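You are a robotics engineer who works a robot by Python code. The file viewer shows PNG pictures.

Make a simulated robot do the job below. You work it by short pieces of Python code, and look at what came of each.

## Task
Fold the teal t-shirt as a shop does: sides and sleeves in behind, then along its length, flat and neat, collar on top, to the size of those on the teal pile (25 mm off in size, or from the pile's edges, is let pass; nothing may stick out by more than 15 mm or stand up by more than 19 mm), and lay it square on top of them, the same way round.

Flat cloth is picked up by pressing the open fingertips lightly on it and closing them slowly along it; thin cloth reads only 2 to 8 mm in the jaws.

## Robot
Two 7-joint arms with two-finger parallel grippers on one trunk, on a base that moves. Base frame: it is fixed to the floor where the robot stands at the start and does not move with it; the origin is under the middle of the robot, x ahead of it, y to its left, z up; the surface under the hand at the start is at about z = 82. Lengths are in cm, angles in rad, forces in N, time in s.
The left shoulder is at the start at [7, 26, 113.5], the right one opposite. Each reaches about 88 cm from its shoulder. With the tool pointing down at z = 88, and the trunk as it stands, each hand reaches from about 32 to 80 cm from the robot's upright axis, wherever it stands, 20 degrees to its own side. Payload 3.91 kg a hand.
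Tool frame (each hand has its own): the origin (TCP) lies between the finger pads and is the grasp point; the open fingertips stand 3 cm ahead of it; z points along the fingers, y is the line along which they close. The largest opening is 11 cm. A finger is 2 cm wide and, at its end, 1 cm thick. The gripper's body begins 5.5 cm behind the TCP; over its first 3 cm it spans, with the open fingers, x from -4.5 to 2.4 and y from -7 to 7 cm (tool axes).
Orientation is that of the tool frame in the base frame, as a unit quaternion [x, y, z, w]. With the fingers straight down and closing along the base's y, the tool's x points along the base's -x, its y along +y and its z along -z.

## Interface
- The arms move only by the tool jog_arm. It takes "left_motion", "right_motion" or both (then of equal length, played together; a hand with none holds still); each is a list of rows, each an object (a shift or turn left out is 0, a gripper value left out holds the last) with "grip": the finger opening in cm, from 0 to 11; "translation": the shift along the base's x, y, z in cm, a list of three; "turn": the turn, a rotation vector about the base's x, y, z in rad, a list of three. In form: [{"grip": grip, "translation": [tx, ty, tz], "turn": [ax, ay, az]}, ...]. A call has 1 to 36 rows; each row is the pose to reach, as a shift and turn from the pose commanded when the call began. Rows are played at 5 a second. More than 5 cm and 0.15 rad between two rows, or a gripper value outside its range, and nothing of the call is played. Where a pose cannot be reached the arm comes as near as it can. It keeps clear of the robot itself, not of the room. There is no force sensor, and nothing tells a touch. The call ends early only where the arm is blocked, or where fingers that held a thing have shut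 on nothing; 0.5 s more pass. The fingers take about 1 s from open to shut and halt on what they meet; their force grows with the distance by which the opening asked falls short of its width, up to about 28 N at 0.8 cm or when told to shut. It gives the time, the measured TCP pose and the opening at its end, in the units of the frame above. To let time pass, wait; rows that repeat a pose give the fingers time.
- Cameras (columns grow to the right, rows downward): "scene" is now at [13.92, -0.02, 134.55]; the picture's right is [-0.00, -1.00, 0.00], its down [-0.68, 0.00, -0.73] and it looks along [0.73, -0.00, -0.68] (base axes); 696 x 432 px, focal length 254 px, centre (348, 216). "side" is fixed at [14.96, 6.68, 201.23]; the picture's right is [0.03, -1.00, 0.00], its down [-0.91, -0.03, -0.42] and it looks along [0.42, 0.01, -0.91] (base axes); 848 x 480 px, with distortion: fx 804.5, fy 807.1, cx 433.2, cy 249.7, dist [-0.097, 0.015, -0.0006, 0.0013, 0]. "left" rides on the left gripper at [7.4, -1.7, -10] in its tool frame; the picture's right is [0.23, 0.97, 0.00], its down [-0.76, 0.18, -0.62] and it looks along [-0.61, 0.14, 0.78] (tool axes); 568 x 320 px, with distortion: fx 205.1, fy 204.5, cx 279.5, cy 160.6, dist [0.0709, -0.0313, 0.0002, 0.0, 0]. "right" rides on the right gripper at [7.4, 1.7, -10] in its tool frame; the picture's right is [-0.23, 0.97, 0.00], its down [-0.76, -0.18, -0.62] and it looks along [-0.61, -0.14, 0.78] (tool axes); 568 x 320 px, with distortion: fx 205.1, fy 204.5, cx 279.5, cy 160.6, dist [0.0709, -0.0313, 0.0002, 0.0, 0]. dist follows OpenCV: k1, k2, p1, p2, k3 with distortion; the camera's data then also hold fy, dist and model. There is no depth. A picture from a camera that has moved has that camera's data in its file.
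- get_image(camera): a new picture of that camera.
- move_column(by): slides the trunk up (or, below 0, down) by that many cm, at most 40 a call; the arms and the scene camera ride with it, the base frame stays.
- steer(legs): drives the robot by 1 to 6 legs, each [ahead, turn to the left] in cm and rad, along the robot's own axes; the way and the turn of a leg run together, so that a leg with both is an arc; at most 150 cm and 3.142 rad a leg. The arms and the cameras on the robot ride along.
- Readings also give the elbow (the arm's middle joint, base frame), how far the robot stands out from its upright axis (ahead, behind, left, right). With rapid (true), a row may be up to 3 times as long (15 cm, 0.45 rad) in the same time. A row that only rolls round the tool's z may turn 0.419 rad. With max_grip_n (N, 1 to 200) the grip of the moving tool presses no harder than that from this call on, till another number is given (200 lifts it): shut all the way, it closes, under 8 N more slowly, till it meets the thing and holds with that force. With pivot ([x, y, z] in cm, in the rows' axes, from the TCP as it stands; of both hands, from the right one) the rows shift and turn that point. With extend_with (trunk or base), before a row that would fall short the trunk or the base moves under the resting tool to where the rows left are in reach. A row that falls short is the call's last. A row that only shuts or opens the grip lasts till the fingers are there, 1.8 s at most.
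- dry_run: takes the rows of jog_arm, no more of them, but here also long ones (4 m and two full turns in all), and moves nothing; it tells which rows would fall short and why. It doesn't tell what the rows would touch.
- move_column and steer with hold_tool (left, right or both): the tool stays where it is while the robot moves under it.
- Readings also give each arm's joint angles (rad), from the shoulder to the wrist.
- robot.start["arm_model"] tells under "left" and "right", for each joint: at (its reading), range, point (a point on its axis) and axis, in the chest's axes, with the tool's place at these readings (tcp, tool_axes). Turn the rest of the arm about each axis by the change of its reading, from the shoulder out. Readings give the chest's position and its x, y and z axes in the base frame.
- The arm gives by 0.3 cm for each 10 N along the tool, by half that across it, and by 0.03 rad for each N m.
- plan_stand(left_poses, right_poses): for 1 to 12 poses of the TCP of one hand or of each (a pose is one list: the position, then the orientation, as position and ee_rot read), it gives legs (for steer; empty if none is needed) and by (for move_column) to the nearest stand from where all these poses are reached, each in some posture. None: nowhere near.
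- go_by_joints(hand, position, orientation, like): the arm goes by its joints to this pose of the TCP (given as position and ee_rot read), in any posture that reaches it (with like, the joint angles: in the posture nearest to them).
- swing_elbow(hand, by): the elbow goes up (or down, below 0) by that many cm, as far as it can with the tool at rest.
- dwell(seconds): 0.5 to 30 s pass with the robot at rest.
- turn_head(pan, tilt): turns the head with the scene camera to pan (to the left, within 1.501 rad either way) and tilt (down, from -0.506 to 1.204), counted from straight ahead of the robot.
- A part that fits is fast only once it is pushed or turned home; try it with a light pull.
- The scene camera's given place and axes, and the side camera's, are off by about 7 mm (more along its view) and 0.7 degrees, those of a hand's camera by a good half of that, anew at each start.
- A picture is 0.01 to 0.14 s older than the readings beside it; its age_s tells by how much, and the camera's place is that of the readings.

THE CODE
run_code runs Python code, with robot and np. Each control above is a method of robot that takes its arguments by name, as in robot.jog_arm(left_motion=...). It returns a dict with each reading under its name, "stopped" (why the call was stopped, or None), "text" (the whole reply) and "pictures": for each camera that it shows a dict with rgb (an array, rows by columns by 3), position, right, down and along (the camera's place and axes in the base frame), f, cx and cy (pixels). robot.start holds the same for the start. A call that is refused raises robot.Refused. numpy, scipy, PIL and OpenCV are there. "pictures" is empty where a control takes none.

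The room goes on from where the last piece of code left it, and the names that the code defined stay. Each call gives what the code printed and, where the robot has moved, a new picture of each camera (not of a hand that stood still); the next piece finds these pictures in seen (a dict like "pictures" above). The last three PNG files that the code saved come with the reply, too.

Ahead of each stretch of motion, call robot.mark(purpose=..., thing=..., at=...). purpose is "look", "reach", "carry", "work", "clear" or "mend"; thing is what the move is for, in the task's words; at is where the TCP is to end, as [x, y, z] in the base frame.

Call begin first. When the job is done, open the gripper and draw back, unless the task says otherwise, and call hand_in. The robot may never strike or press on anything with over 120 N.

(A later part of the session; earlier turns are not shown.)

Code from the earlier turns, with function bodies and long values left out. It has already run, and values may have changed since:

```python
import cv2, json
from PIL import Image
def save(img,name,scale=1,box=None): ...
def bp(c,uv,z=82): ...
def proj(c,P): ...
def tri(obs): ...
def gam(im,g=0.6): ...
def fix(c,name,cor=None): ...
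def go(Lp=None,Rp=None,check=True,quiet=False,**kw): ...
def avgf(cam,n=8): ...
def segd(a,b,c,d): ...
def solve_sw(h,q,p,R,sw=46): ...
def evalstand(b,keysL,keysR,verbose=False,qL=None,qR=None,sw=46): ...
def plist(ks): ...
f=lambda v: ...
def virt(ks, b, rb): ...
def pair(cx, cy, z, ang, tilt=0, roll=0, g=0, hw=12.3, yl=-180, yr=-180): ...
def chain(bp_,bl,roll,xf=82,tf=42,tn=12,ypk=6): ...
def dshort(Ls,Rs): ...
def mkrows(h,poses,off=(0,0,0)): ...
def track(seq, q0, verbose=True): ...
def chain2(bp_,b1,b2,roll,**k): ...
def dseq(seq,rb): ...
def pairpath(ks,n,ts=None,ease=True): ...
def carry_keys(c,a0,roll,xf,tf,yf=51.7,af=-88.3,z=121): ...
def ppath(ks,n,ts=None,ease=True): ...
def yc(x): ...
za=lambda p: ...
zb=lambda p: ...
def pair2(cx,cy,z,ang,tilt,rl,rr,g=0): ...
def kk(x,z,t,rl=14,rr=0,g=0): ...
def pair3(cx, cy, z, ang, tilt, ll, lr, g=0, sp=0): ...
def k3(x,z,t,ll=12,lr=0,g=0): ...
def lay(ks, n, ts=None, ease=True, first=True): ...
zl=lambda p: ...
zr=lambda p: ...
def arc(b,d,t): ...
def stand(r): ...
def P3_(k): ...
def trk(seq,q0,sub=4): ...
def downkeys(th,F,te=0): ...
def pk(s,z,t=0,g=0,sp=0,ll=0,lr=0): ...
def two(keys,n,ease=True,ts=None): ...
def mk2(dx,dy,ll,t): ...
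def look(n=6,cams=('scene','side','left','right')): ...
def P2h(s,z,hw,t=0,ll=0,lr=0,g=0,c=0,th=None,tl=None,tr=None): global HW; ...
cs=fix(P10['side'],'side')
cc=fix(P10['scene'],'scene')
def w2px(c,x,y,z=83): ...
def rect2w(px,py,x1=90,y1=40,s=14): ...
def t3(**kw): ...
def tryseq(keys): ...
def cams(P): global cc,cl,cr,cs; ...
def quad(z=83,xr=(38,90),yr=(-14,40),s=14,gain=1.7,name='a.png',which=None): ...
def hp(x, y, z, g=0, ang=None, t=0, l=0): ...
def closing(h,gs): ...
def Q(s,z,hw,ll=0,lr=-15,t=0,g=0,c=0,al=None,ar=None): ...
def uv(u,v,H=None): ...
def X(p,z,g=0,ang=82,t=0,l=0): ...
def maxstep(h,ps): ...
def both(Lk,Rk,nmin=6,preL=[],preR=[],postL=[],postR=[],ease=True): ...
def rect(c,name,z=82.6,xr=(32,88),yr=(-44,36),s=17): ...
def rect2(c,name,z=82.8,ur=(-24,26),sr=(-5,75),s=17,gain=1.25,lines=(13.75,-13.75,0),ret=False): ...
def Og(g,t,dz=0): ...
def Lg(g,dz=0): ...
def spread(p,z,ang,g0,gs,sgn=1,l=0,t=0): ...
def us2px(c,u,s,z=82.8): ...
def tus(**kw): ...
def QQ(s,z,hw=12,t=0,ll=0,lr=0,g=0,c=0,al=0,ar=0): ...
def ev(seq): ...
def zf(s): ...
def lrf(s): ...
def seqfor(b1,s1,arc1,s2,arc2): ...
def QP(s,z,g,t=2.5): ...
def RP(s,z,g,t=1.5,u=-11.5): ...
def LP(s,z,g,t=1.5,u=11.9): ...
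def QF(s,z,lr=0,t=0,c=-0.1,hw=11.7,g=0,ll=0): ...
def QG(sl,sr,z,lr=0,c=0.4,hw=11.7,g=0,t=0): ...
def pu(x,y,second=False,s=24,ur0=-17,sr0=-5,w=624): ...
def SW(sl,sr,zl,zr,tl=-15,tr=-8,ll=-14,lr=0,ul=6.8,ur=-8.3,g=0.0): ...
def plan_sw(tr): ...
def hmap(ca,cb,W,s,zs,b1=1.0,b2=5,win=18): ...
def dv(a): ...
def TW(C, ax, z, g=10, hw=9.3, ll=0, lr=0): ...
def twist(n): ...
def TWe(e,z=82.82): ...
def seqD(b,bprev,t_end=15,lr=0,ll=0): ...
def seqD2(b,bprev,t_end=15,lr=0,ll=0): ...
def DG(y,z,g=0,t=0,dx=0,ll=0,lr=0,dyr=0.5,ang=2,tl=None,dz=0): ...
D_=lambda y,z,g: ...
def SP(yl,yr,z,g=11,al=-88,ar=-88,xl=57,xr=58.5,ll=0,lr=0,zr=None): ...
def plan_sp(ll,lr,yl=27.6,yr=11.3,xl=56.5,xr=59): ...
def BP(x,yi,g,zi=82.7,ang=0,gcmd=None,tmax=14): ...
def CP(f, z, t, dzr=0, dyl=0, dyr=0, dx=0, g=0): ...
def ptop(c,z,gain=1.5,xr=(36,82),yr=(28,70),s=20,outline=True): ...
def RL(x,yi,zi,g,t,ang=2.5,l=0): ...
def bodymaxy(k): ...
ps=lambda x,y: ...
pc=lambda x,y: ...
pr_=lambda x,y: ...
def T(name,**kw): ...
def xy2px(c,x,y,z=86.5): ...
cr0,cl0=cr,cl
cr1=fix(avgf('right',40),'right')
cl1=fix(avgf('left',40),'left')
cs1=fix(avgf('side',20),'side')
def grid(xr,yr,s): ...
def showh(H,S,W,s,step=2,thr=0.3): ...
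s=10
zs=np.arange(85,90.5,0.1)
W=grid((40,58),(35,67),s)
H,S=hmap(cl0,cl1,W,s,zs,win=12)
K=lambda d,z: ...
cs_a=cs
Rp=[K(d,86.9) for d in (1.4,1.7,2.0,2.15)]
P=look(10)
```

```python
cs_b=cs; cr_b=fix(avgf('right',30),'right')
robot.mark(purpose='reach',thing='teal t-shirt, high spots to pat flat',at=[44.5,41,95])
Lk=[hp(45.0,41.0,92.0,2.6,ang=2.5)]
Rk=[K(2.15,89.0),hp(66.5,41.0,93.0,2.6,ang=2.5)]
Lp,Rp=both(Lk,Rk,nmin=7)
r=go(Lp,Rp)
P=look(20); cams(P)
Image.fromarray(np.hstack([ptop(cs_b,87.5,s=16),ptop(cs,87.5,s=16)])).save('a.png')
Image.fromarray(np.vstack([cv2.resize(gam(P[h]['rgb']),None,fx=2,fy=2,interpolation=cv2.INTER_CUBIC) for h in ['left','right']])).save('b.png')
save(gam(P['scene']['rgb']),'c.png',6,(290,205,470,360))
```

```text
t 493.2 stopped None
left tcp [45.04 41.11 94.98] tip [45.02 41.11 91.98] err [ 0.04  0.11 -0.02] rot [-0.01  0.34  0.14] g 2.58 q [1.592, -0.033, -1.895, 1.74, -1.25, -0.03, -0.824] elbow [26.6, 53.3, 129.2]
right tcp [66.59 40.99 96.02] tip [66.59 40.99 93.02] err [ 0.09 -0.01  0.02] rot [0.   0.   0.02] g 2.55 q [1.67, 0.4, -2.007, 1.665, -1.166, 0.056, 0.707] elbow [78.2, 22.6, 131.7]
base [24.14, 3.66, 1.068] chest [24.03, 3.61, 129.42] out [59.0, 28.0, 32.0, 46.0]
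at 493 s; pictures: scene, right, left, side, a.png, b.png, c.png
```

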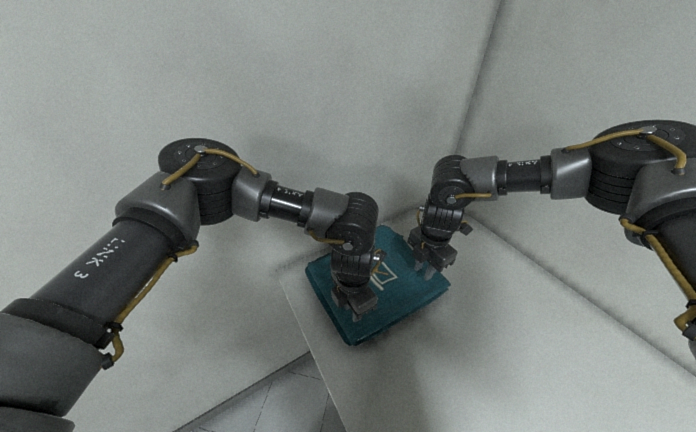

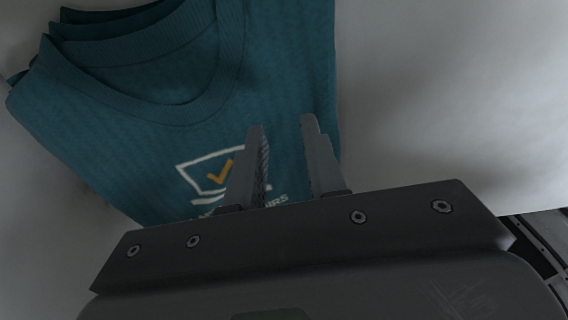

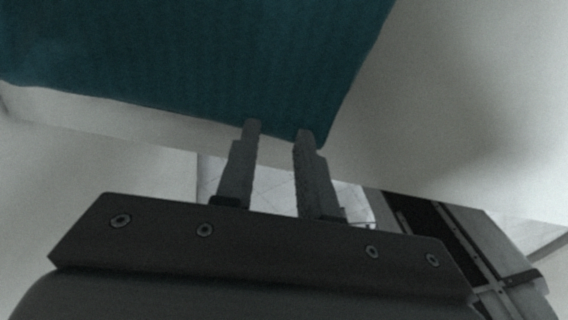

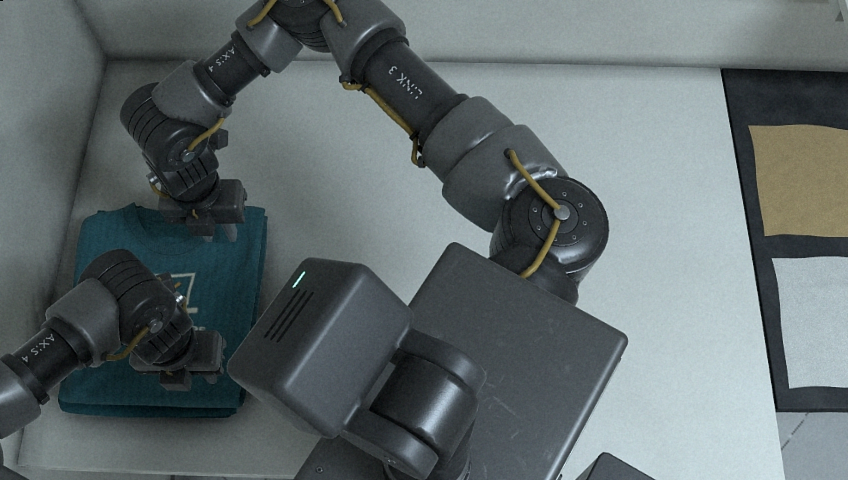

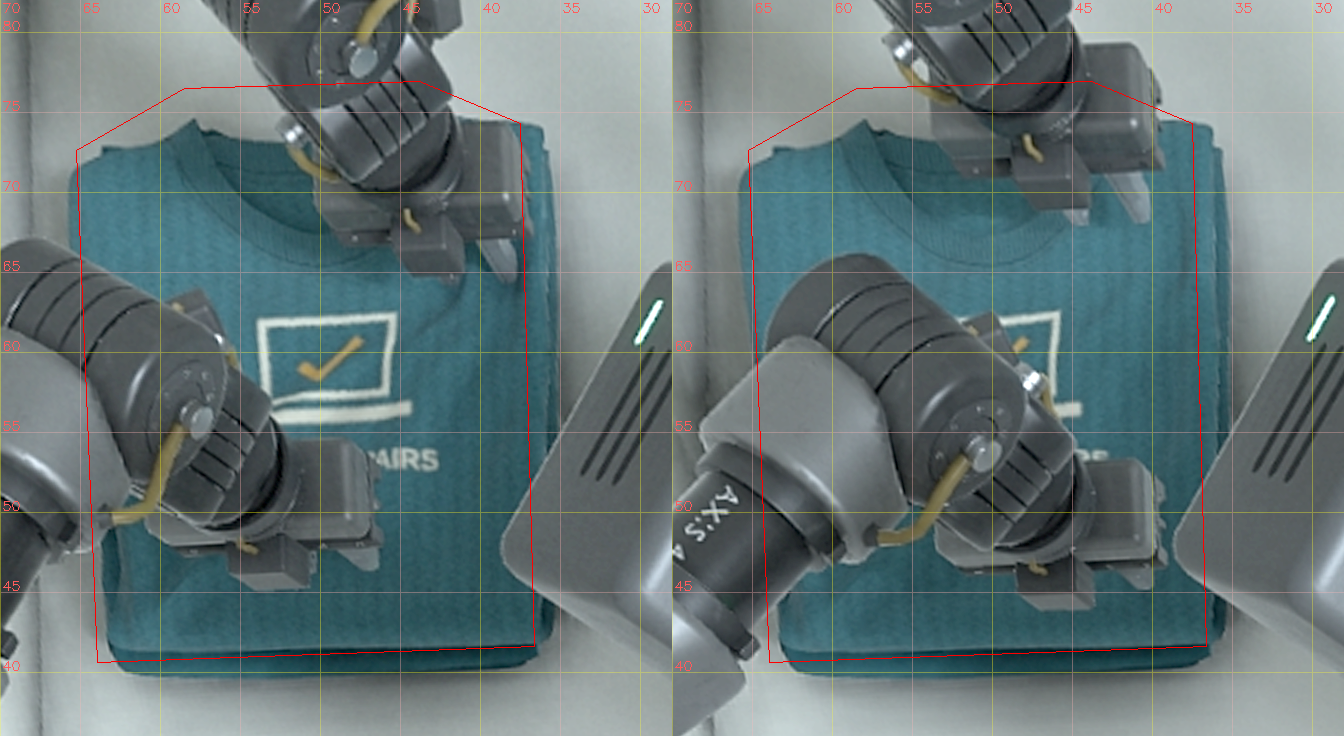

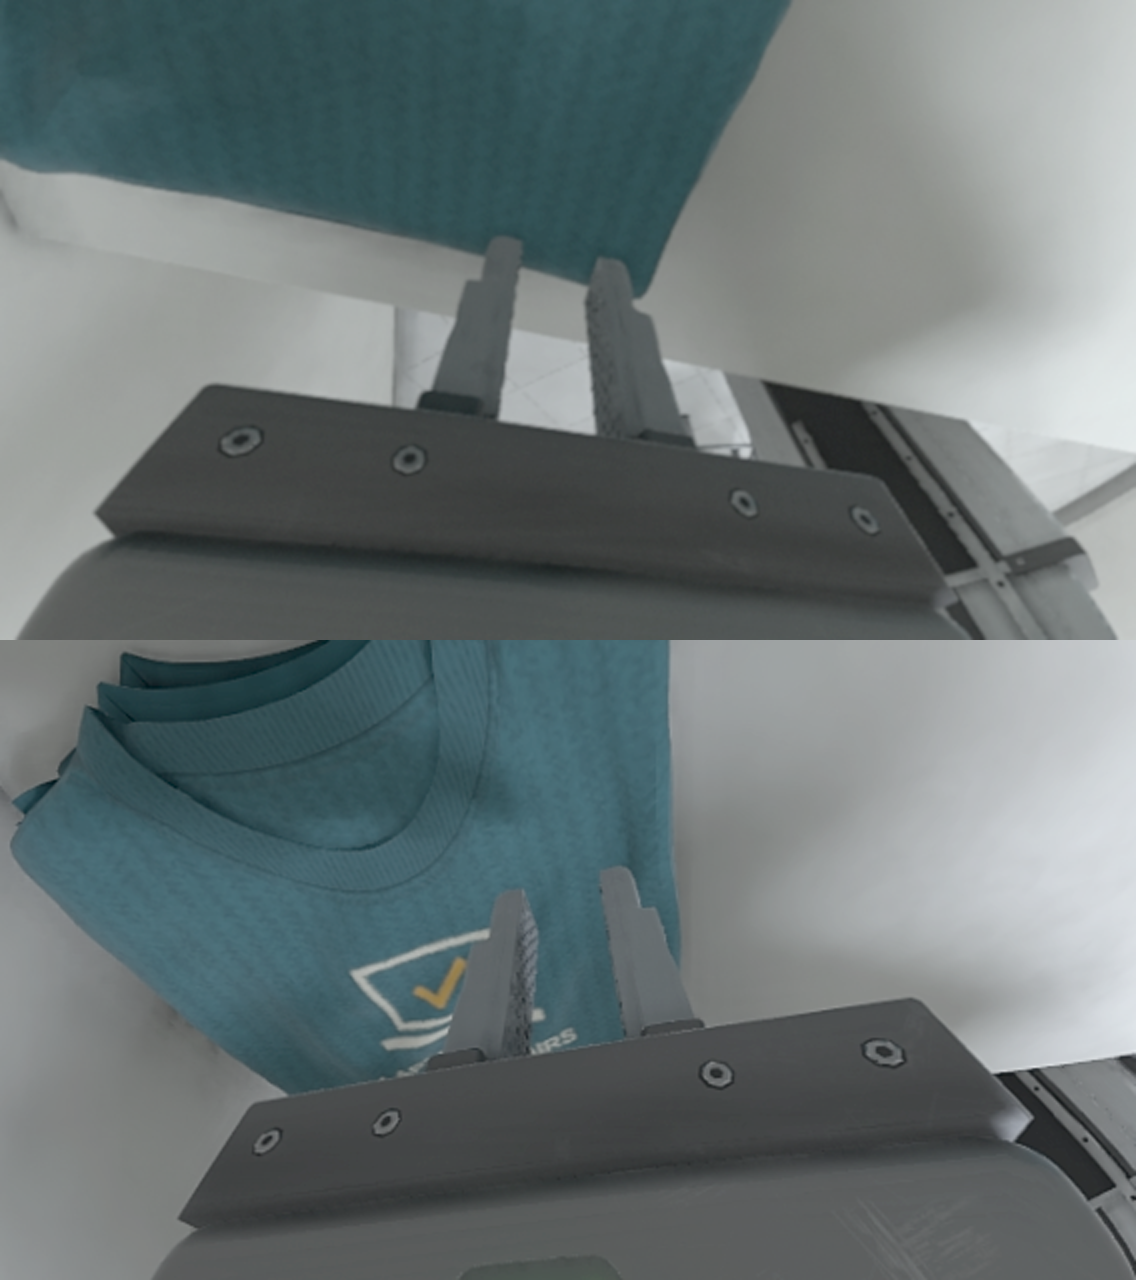

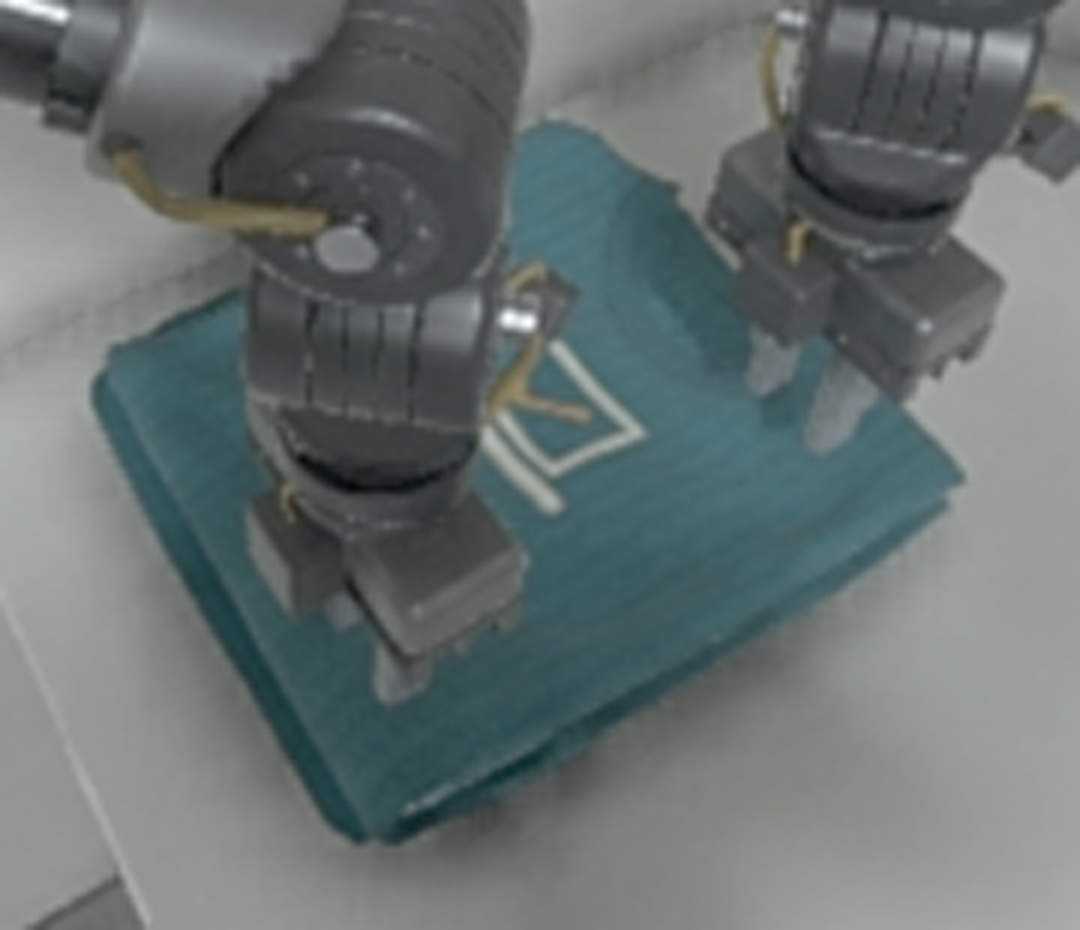

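```python
cr2=fix(avgf('right',40),'right'); cl2=fix(avgf('left',40),'left'); cs2=fix(avgf('side',30),'side'); cc2=fix(avgf('scene',30),'scene')
def sil(c,x,z,y0,y1):
    # silhouette y (teal against grey) along a line at x,z
    ys=np.arange(y0,y1,0.02 if y1>y0 else -0.02)
    uv=proj(c,np.c_[np.full(len(ys),x),ys,np.full(len(ys),z)]).astype(np.float32)
    v=cv2.remap(c['rgb'].astype(np.float32),uv[:,0][None],uv[:,1][None],cv2.INTER_LINEAR)[0]
    a=v[:,0]; lo=np.median(a[:40]); hi=np.median(a[-40:])
    # steepest rise of red going outward
    g=np.gradient(cv2.GaussianBlur(a[None],(0,0),4)[0]); k=g.argmax()
    return ys[k]
for nm,c in (('cs',cs2),('cc',cc2),('cr',cr2),('cl',cl2)):
    print(nm,np.round(c['position'],1))
for x in (71,69,67,65,63,61,59,57):
    print(x,'L',[ (nm,[round(sil(c,x,z,63,68.5),2) for z in (87,88,89)]) for nm,c in (('cs',cs2),('cc',cc2),('cr',cr2))])
for x in (72,70,68,66,64,62,60,58):
    print(x,'R',[ (nm,[round(sil(c,x,z,38.5,33),2) for z in (86,87,88)]) for nm,c in (('cs',cs2),('cc',cc2),('cr',cr2))])
for x in (52,50,48,46,44):
    print(x,'R',[ (nm,[round(sil(c,x,z,38.5,33),2) for z in (86,87,88)]) for nm,c in (('cc',cc2),('cl',cl2))])
U=lambda c: dict(c,rgb=np.clip(c['rgb'],0,255).astype(np.uint8))
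Image.fromarray(np.hstack([ptop(U(cr2),88,s=16),ptop(U(cc2),88,s=16)])).save('a.png')
```

```text
cs [ 15.2   7.1 201.2]
cc [ 30.7  15.4 150.6]
cr [ 74.3  39.7 106.3]
cl [ 52.4  43.1 104.7]
71 L [('cs', [np.float64(66.02), np.float64(65.28), np.float64(64.08)]), ('cc', [np.float64(66.44), np.float64(65.48), np.float64(64.58)]), ('cr', [np.float64(67.2), np.float64(65.88), np.float64(64.5)])]
69 L [('cs', [np.float64(66.1), np.float64(65.64), np.float64(65.1)]), ('cc', [np.float64(65.22), np.float64(65.48), np.float64(64.84)]), ('cr', [np.float64(67.5), np.float64(66.08), np.float64(64.62)])]
67 L [('cs', [np.float64(66.12), np.float64(65.58), np.float64(65.12)]), ('cc', [np.float64(63.14), np.float64(63.14), np.float64(63.14)]), ('cr', [np.float64(67.62), np.float64(66.18), np.float64(64.76)])]
65 L [('cs', [np.float64(65.84), np.float64(65.42), np.float64(64.98)]), ('cc', [np.float64(68.1), np.float64(65.82), np.float64(65.72)]), ('cr', [np.float64(67.56), np.float64(66.06), np.float64(64.6)])]
63 L [('cs', [np.float64(65.56), np.float64(65.14), np.float64(64.7)]), ('cc', [np.float64(65.34), np.float64(68.32), np.float64(68.34)]), ('cr', [np.float64(67.42), np.float64(65.98), np.float64(64.52)])]
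61 L [('cs', [np.float64(65.3), np.float64(64.86), np.float64(64.42)]), ('cc', [np.float64(64.94), np.float64(64.36), np.float64(63.92)]), ('cr', [np.float64(67.24), np.float64(66.28), np.float64(64.44)])]
59 L [('cs', [np.float64(64.98), np.float64(64.16), np.float64(64.12)]), ('cc', [np.float64(67.86), np.float64(67.36), np.float64(66.98)]), ('cr', [np.float64(67.56), np.float64(65.98), np.float64(64.54)])]
57 L [('cs', [np.float64(66.9), np.float64(66.04), np.float64(67.78)]), ('cc', [np.float64(64.34), np.float64(63.48), np.float64(63.36)]), ('cr', [np.float64(67.58), np.float64(65.76), np.float64(64.28)])]
72 R [('cs', [np.float64(35.96), np.float64(35.76), np.float64(35.46)]), ('cc', [np.float64(35.86), np.float64(35.62), np.float64(35.36)]), ('cr', [np.float64(35.58), np.float64(35.78), np.float64(36.0)])]
70 R [('cs', [np.float64(35.74), np.float64(35.54), np.float64(35.32)]), ('cc', [np.float64(35.66), np.float64(35.4), np.float64(35.22)]), ('cr', [np.float64(35.64), np.float64(35.82), np.float64(36.0)])]
68 R [('cs', [np.float64(35.48), np.float64(35.3), np.float64(35.1)]), ('cc', [np.float64(35.6), np.float64(35.28), np.float64(35.0)]), ('cr', [np.float64(35.58), np.float64(35.76), np.float64(35.96)])]
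66 R [('cs', [np.float64(35.52), np.float64(35.32), np.float64(35.0)]), ('cc', [np.float64(35.42), np.float64(35.14), np.float64(34.86)]), ('cr', [np.float64(35.56), np.float64(35.78), np.float64(36.0)])]
64 R [('cs', [np.float64(35.56), np.float64(35.26), np.float64(35.04)]), ('cc', [np.float64(35.54), np.float64(35.16), np.float64(34.86)]), ('cr', [np.float64(35.68), np.float64(35.86), np.float64(35.98)])]
62 R [('cs', [np.float64(35.64), np.float64(35.42), np.float64(35.08)]), ('cc', [np.float64(35.56), np.float64(35.4), np.float64(34.92)]), ('cr', [np.float64(35.48), np.float64(35.64), np.float64(35.76)])]
60 R [('cs', [np.float64(35.7), np.float64(35.44), np.float64(35.16)]), ('cc', [np.float64(35.6), np.float64(35.32), np.float64(34.96)]), ('cr', [np.float64(35.28), np.float64(35.48), np.float64(35.66)])]
58 R [('cs', [np.float64(34.2), np.float64(33.72), np.float64(33.26)]), ('cc', [np.float64(35.6), np.float64(35.26), np.float64(34.92)]), ('cr', [np.float64(35.22), np.float64(35.48), np.float64(35.68)])]
52 R [('cc', [np.float64(35.58), np.float64(35.02), np.float64(34.84)]), ('cl', [np.float64(35.0), np.float64(35.42), np.float64(35.86)])]
50 R [('cc', [np.float64(35.24), np.float64(35.32), np.float64(35.1)]), ('cl', [np.float64(35.1), np.float64(35.54), np.float64(35.96)])]
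48 R [('cc', [np.float64(35.82), np.float64(35.44), np.float64(35.14)]), ('cl', [np.float64(35.14), np.float64(35.54), np.float64(35.96)])]
46 R [('cc', [np.float64(36.96), np.float64(36.58), np.float64(34.7)]), ('cl', [np.float64(35.16), np.float64(35.58), np.float64(35.98)])]
44 R [('cc', [np.float64(35.78), np.float64(35.46), np.float64(35.12)]), ('cl', [np.float64(35.08), np.float64(35.46), np.float64(35.84)])]
at 493 s; pictures: a.png
```

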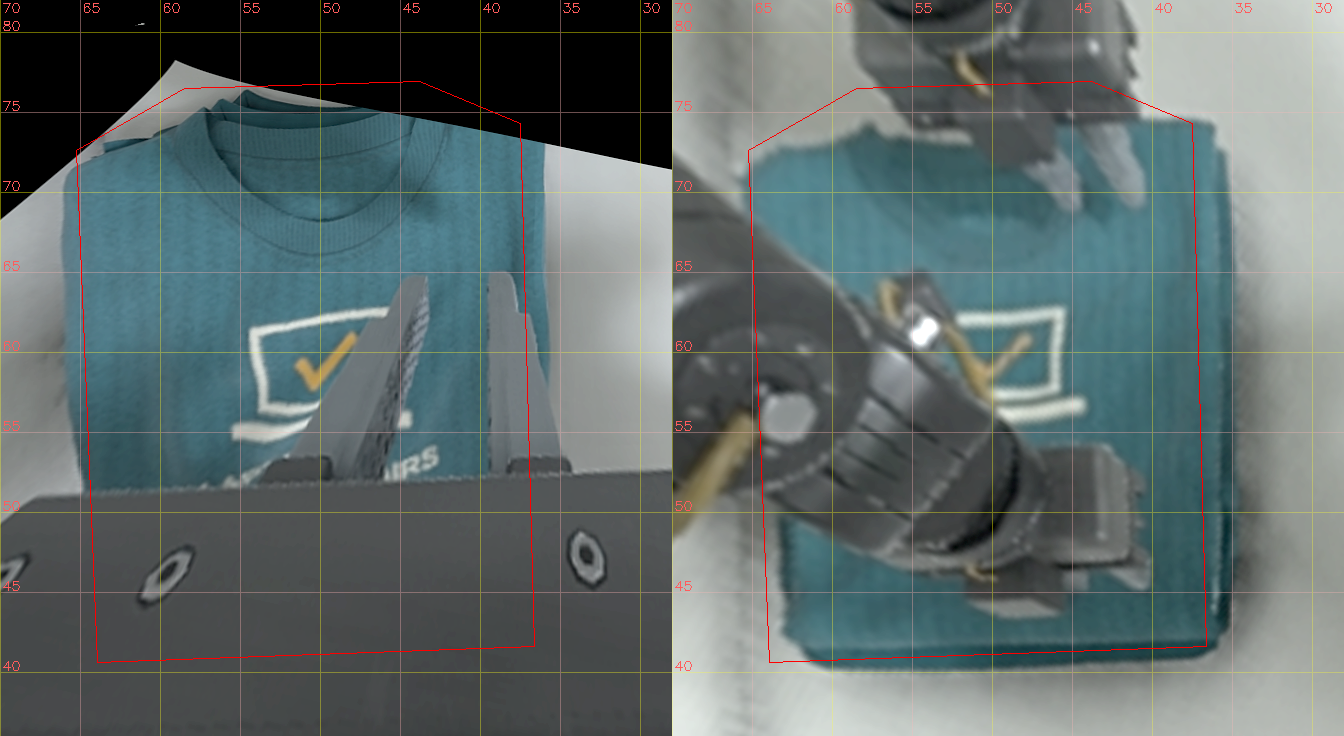

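```python
def mk(c,pts,box,sc,name=None):
    x0,y0,x1,y1=box
    im=cv2.resize(gam(np.clip(c['rgb'],0,255).astype(np.uint8)[y0:y1,x0:x1]),None,fx=sc,fy=sc,interpolation=cv2.INTER_CUBIC)
    im=np.ascontiguousarray(im)
    for p in pts:
        u=proj(c,np.array([p]))[0]; q=(int((u[0]-x0+.5)*sc),int((u[1]-y0+.5)*sc)); cv2.circle(im,q,3,(255,0,0),-1)
    return im
pts=[(72.6,65.2,85.6),(76.5,58.5,85.3)]
a=mk(cr2,pts,(0,0,130,150),5); b=mk(cr0,pts,(200,0,330,150),5)
Image.fromarray(np.hstack([a,b])).save('a.png')
Image.fromarray(mk(cs2,pts,(55,185,290,425),4.5)).save('b.png')
```

```text
at 493 s; pictures: a.png, b.png
```

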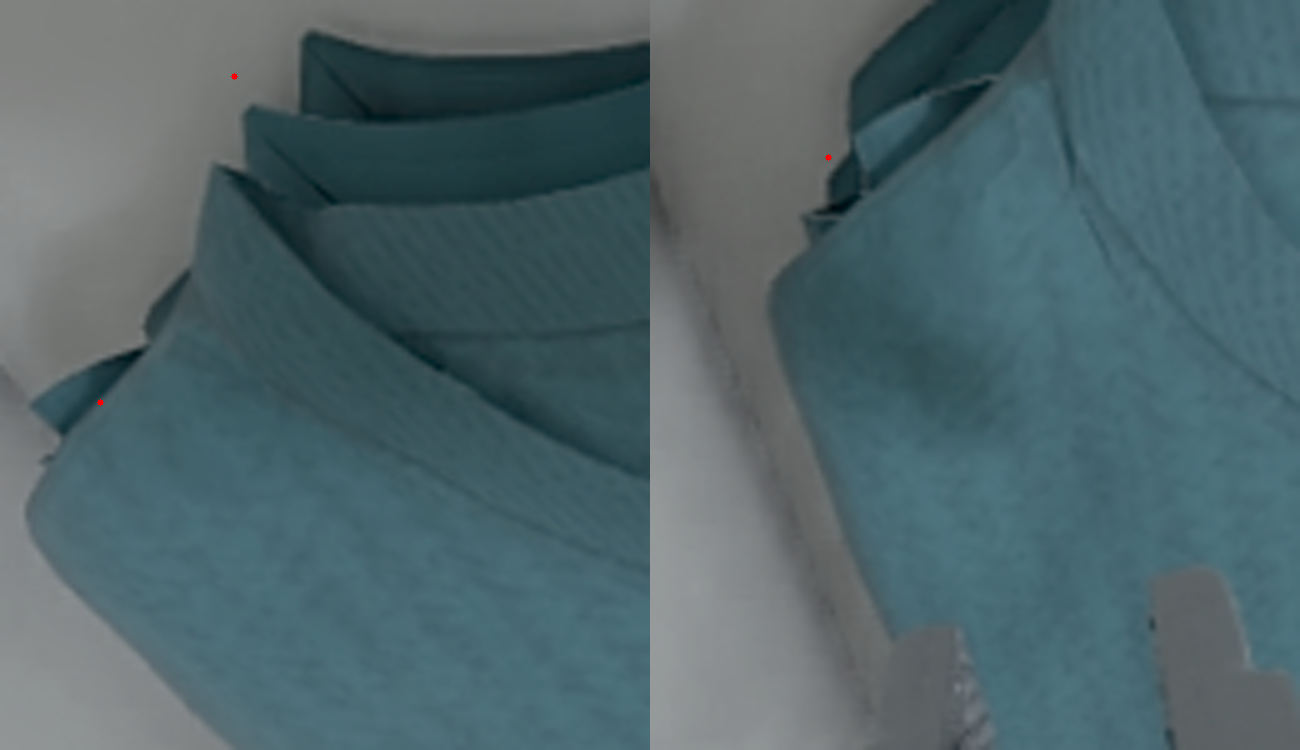

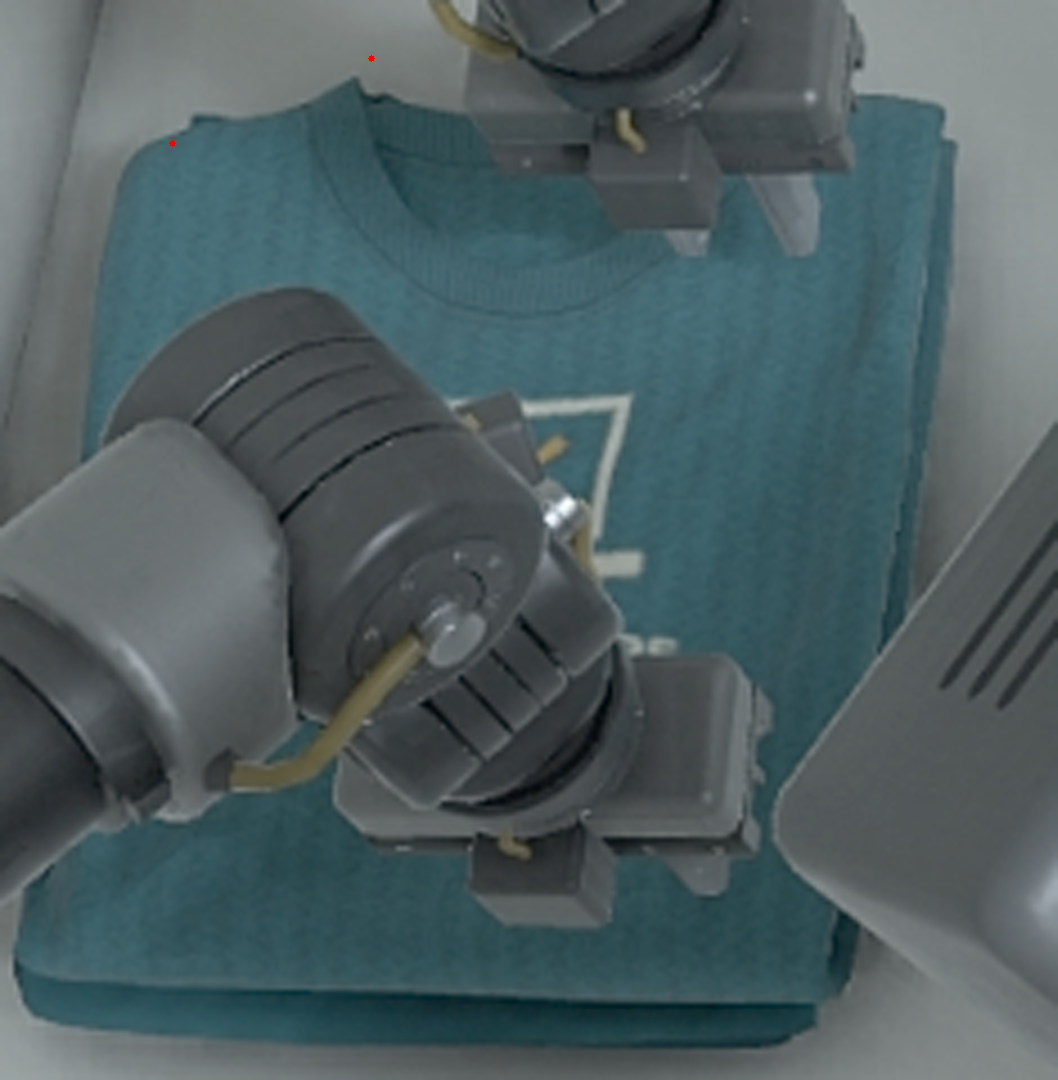

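```python
def TT(name,*a):
    p,res=tri([(c,np.array(v,float)) for c,v in a]); print(name,p.round(2),[np.round(x,1).tolist() for x in res]); return p
TT('hem arch tip',(cr2,(5.9,80.7)),(cr0,(240.5,26.5)),(cs2,(97.8,210.5)))
TT('hem corner',(cr2,(7.7,91.9)),(cr0,(230.1,42.9)))
TT('collar tip L',(cr2,(42.7,32.3)),(cs2,(55+357/4.5-.5,185+77/4.5-.5)))
for z in (83,84,85,86): print(z,bp(cr2,np.array([[61.3,5.8],[49,20.8]]),z).round(1))
s=10; zs=np.arange(85,90.5,0.1)
W=grid((50,77),(35,67),s); H,S=hmap(cr2,cs2,W,s,zs,b1=2,b2=7,win=14); showh(H,S,W,s,thr=0.25)
```

```text
hem arch tip [72.96 63.75 87.59] [[3.3, -0.1], [-0.0, 1.5], [-0.6, -1.3]]
hem corner [72.09 65.13 87.39] [[0.2, 0.3], [-0.1, -0.4]]
collar tip L [75.31 58.56 86.43] [[3.2, 1.0], [-0.7, -0.9]]
83 [[77.  58.7 83. ]
 [76.3 60.7 83. ]]
84 [[76.9 57.9 84. ]
 [76.2 59.8 84. ]]
85 [[76.8 57.  85. ]
 [76.1 58.9 85. ]]
86 [[76.7 56.2 86. ]
 [76.  58.  86. ]]
         67    65    63    61    59    57    55    53    51    49    47    45    43    41    39    37
   77  85.0  85.0  85.0  85.0  85.8  89.4  90.4     .     .     .     .     .     .     .  85.0     .
   75  85.0  85.0  85.0  85.0  85.0     .     .     .  89.0     .     .     .     .     .  85.0     .
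   73  85.0  85.0  85.9  86.3     .     .     .  88.8  88.8     .     .     .     .     .     .     .
   71  85.7     .  86.2     .  87.6  87.3  87.1     .  86.2  86.4     .  86.4     .     .     .  85.4
   69  88.4  88.5  88.8  88.6  88.2  87.2  87.0  86.7  86.3  86.7  87.0  87.0  87.2  87.4     .  90.1
   67  88.5  88.6  88.9  88.8  88.5  87.1  87.1  87.0  86.8  86.9  87.1  87.2  87.3  87.4  87.7  90.1
   65  88.5  88.6     .     .     .     .  87.0  87.0  87.0  87.1  87.3  87.3  87.3  87.5     .  90.4
   63  87.9  87.9     .     .     .     .     .     .     .  87.5  87.5  87.5  87.5  87.6     .     .
   61  85.7     .     .     .     .     .     .     .     .  87.5  87.6  87.6  87.6  87.7     .     .
   59  85.8  85.8     .     .     .     .     .     .  89.4  89.4  87.6  88.1  88.1  88.0     .  86.4
   57  85.8     .     .     .     .  85.0  85.0     .     .     .     .  88.3  88.2  88.2     .  86.5
   55  90.4  90.1  89.7  89.6     .  85.0  85.0     .     .     .  88.3  88.3  88.1  88.0     .     .
   53  90.2  89.9  89.7     .     .     .     .     .     .  89.6  88.3  88.3  88.2  87.8     .     .
   51  87.0     .     .  85.0  85.2  90.0  90.0  88.4     .     .     .     .  86.1     .     .     .
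at 493 s; pictures: none, as the robot has not moved
```

```python
def N(y,z,g=5,l=0,x=66.0): return hp(x,y,z,g,ang=-87.5,l=l)
Rk=[hp(66.3,36.5,92.0,4,ang=-45),N(33.3,89.0),N(33.3,84.7)]
_,Rp=both(None,Rk,nmin=10)
print(len(Rp),robot.dry_run(right_motion=mkrows('right',Rp+[N(35.7,84.7)]))['text'])
for l in (0,10,20,25):
    k=N(63.3,87.2,l=l); print(l,round(bodymaxy(k),1),robot.dry_run(right_motion=mkrows('right',[N(35.7,90),N(50,92,l=l),k]))['text'][:300])
```

```text
18 every row is in reach
0 68.1 right hand would fall short: row 3 (row 3: joint 3 at its end (1 is at the shoulder); short by 5.2 cm and 0.0 rad; the last pose is in reach with the trunk moved by -10.0 cm; with extend_with the robot looks for a place from which the rows are in reach)
10 66.6 right hand would fall short: row 3 (row 3: joint 3 at its end (1 is at the shoulder); short by 0.4 cm and 0.0 rad; another posture of the arm reaches the last pose; with extend_with the robot looks for a place from which the rows are in reach)
20 64.9 every row is in reach
25 64.1 every row is in reach
at 493 s; pictures: scene, side
```

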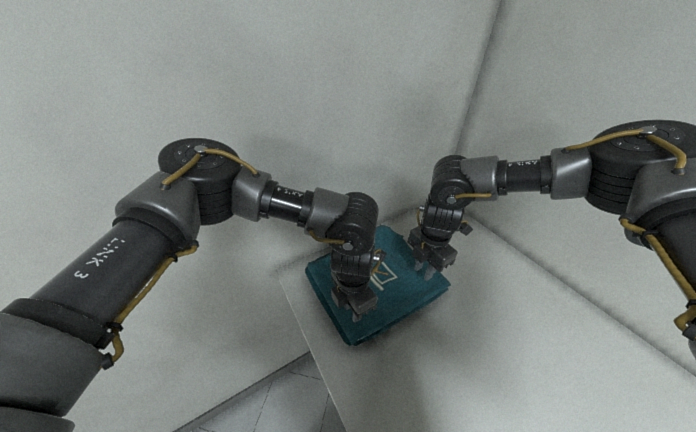

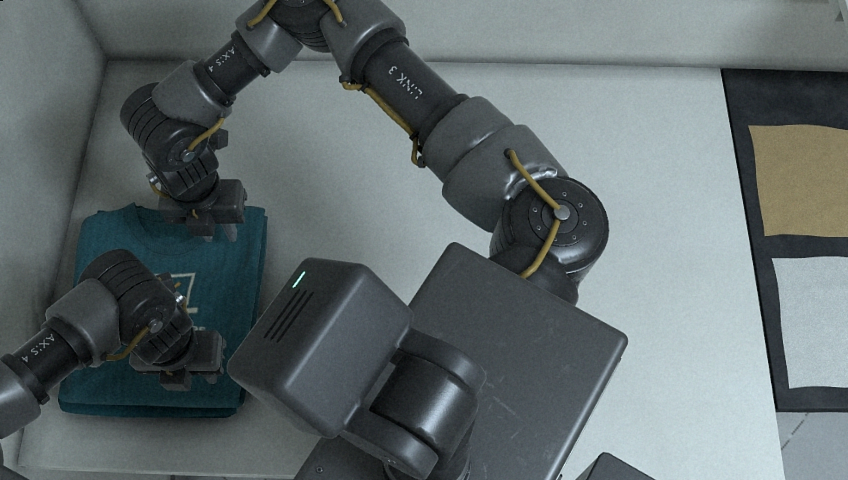

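```python
robot.mark(purpose='work',thing='teal t-shirt: square the right edge and pat the fold flat',at=[66,33.3,87.7])
Lk=[hp(44.6,41.8,89.5,2.6,ang=2.5),hp(44.6,41.8,87.4,2.6,ang=2.5)]
Lp,Rp=both(Lk,Rk,nmin=10)
r=go(Lp,Rp)
P=look(20); cams(P)
Image.fromarray(np.vstack([cv2.resize(gam(P[h]['rgb']),None,fx=2.2,fy=2.2,interpolation=cv2.INTER_CUBIC) for h in ['left','right']])).save('b.png')
Image.fromarray(np.hstack([ptop(cs,87,s=16),ptop(cc,87,s=16)])).save('a.png')
```

```text
t 497.3 stopped None
left tcp [44.6  41.91 90.35] tip [44.58 41.91 87.35] err [ 0.    0.11 -0.05] rot [-0.01  0.34  0.14] g 2.58 q [1.51, -0.028, -1.957, 1.669, -1.197, -0.094, -0.899] elbow [26.3, 53.3, 125.9]
right tcp [66.07 33.32 87.64] tip [66.07 33.32 84.64] err [ 0.07  0.02 -0.06] rot [ 0.    0.   -0.07] g 4.96 q [1.421, 0.543, -1.911, 1.822, -1.194, -0.227, 2.279] elbow [81.2, 18.0, 123.3]
base [24.14, 3.66, 1.068] chest [24.02, 3.63, 129.37] out [54.0, 28.0, 32.0, 50.0]
at 497 s; pictures: scene, right, left, side, b.png, a.png
```

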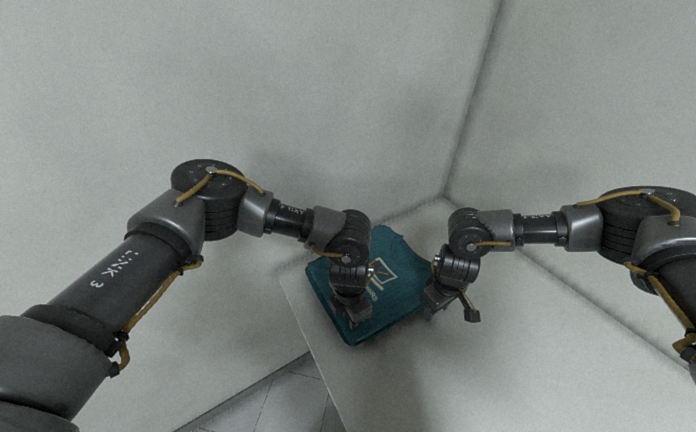

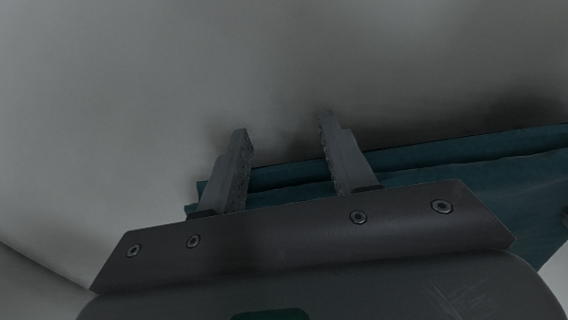

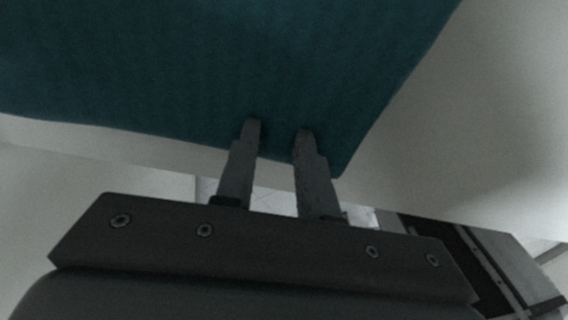

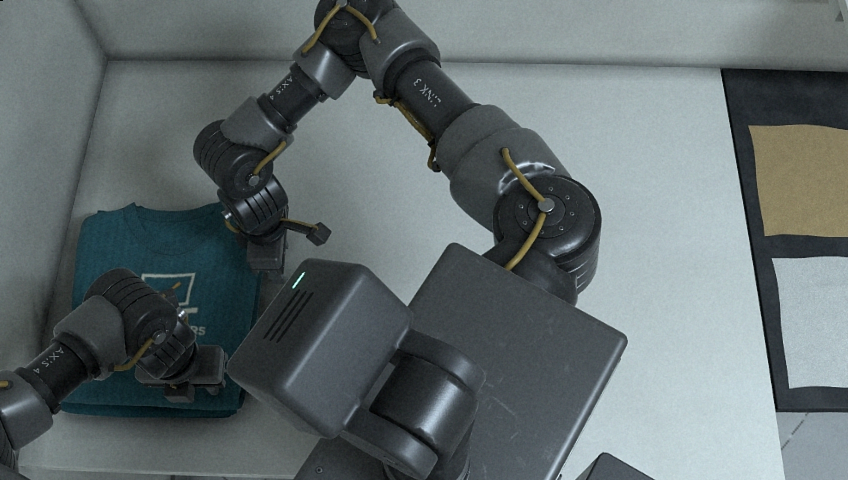

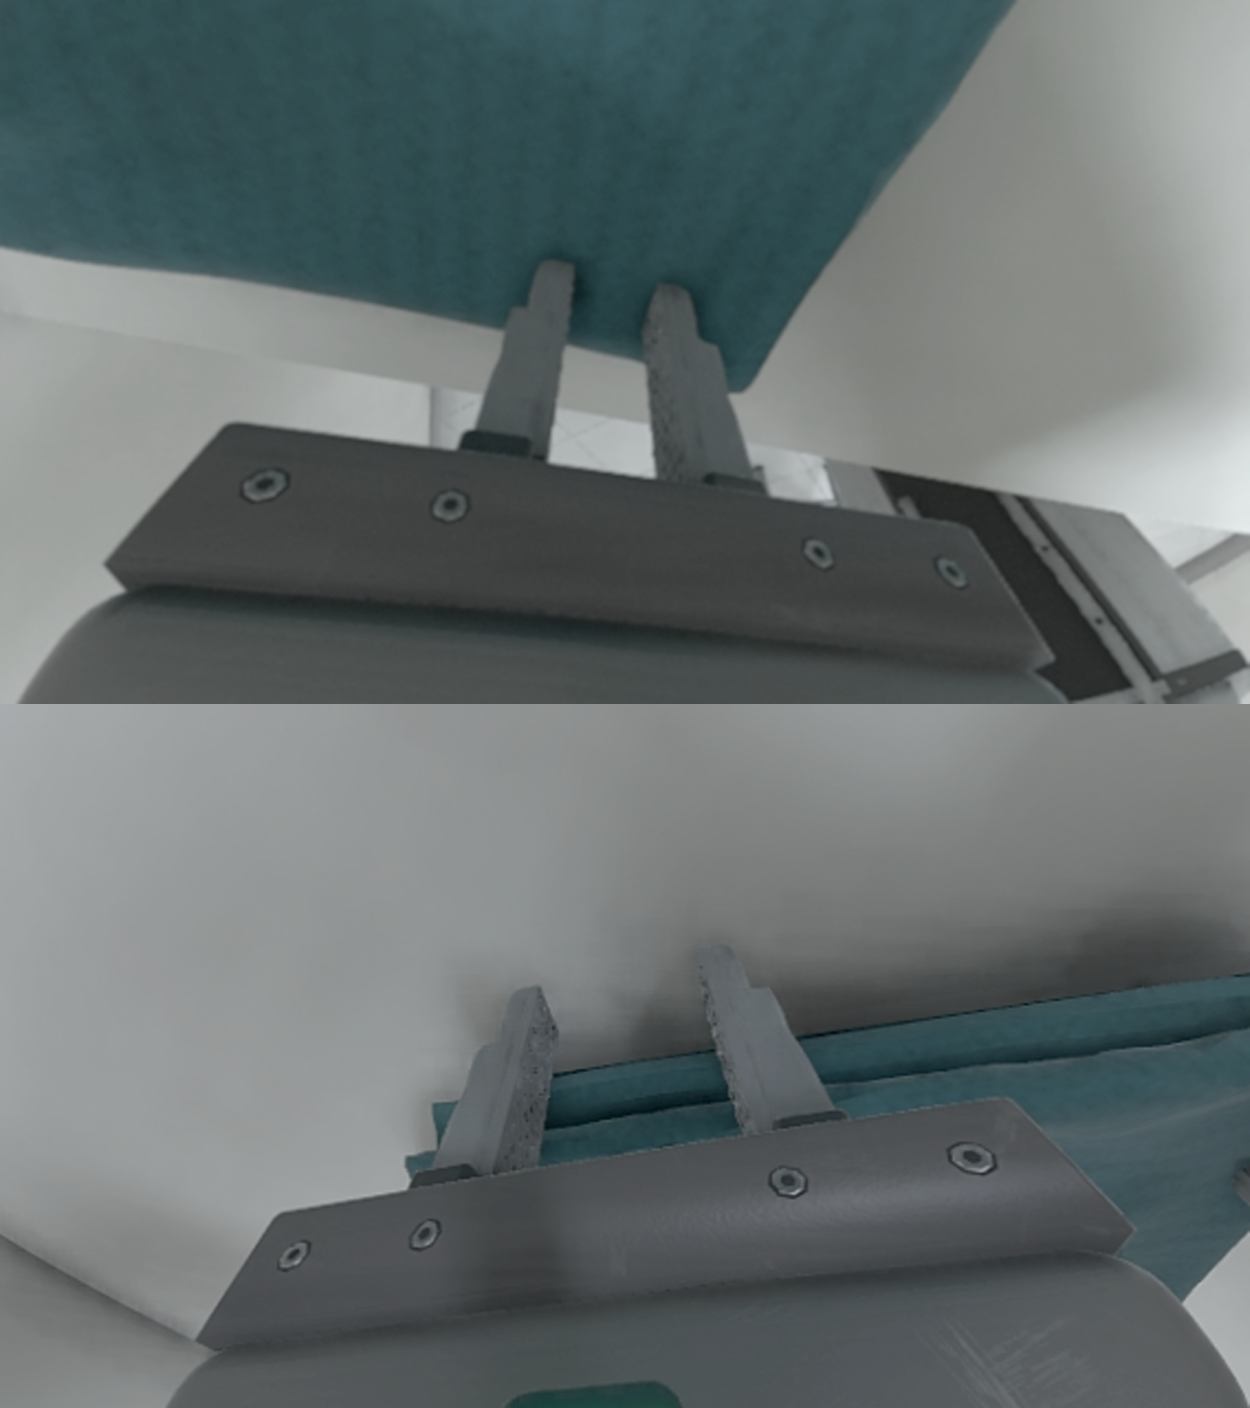

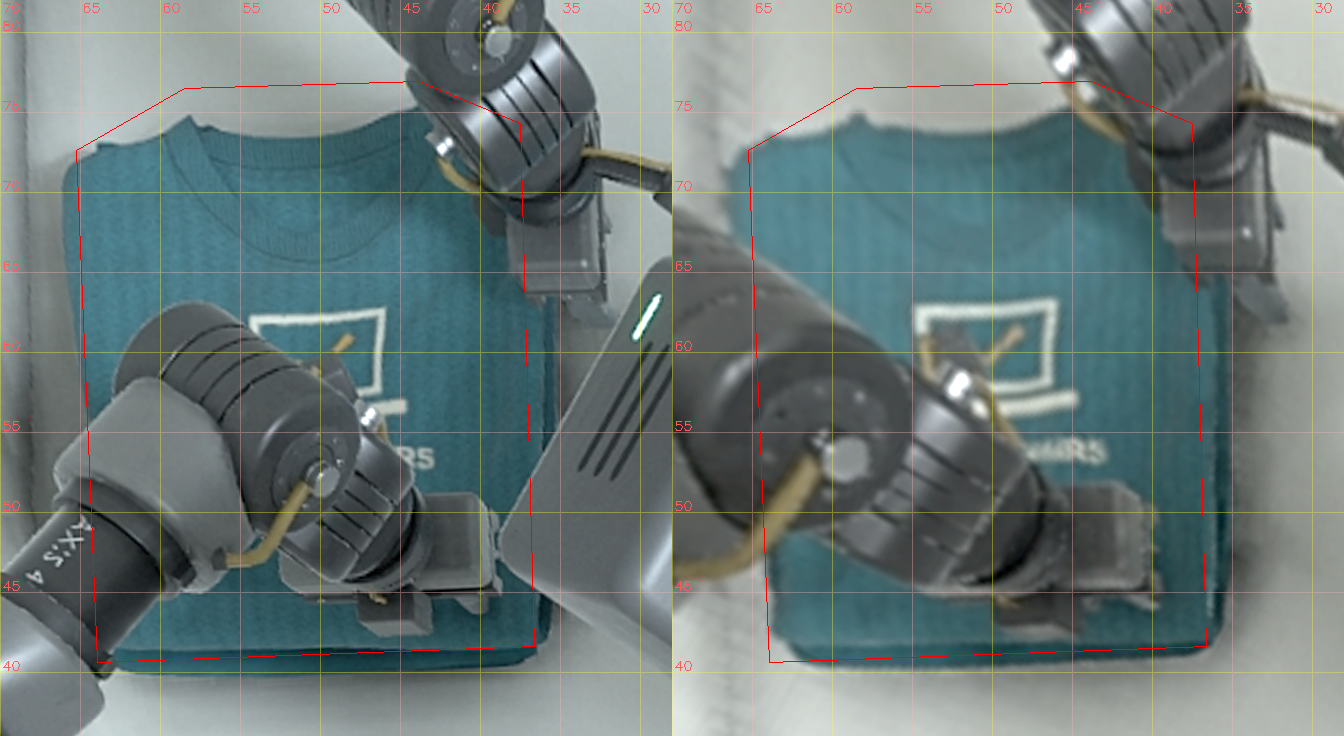

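```python
cr3=fix(avgf('right',30),'right'); print(np.round(cr3['position'],1))
for x in (66,64,60,58,56,54):
    print(x,[round(float(sil(cr3,x,z,37.0,33)),2) for z in (84,85,86,87)])
Image.fromarray(np.hstack([ptop(U(cr3),86,s=20,xr=(40,80),yr=(28,48)),ptop(U(cr3),87.5,s=20,xr=(40,80),yr=(28,48)),ptop(U(cr2),87.5,s=20,xr=(40,80),yr=(28,48))])).save('a.png')
```

```text
[64.9 25.6 97.9]
66 [36.72, 35.92, 35.14, 34.32]
64 [36.76, 35.96, 35.16, 34.36]
60 [36.82, 36.02, 35.22, 34.4]
58 [36.84, 36.04, 35.24, 34.42]
56 [36.88, 36.06, 35.26, 34.44]
54 [36.88, 36.08, 35.26, 34.44]
at 497 s; pictures: a.png
```

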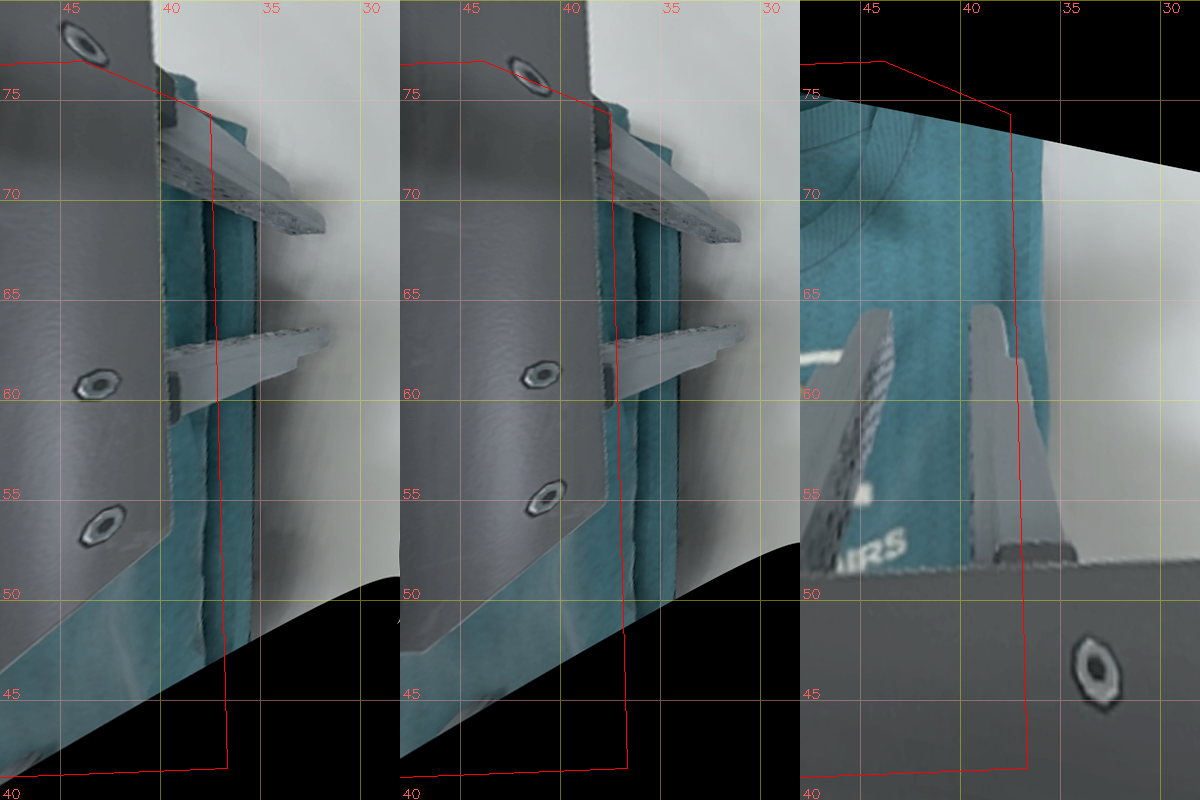

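```python
cs_c=cs
Rp=[N(y,84.7) for y in (33.9,34.6,35.1,35.5,35.8,35.8)]
Lp=[hp(44.6,41.8,z,2.6,ang=2.5) for z in (87.25,87.1,86.95,86.9,86.9,86.9)]
r=go(Lp,Rp)
P=look(20); cams(P)
Image.fromarray(np.vstack([cv2.resize(gam(P[h]['rgb']),None,fx=2.2,fy=2.2,interpolation=cv2.INTER_CUBIC) for h in ['left','right']])).save('b.png')
Image.fromarray(np.hstack([ptop(cs_c,87,s=16),ptop(cs,87,s=16)])).save('a.png')
```

```text
t 498.6 stopped None
left tcp [44.61 41.9  89.97] tip [44.59 41.9  86.97] err [0.01 0.1  0.07] rot [-0.01  0.34  0.14] g 2.58 q [1.501, -0.03, -1.962, 1.66, -1.194, -0.099, -0.906] elbow [26.41, 53.3, 125.6]
right tcp [66.04 35.78 87.69] tip [66.04 35.77 84.69] err [ 0.04 -0.02 -0.01] rot [-0.16 -0.   -0.07] g 4.96 q [1.422, 0.496, -1.899, 1.728, -1.196, -0.19, 2.241] elbow [80.2, 19.5, 123.3]
base [24.14, 3.66, 1.068] chest [23.99, 3.6, 129.37] out [56.0, 28.0, 32.0, 49.0]
at 499 s; pictures: scene, right, left, side, b.png, a.png
```

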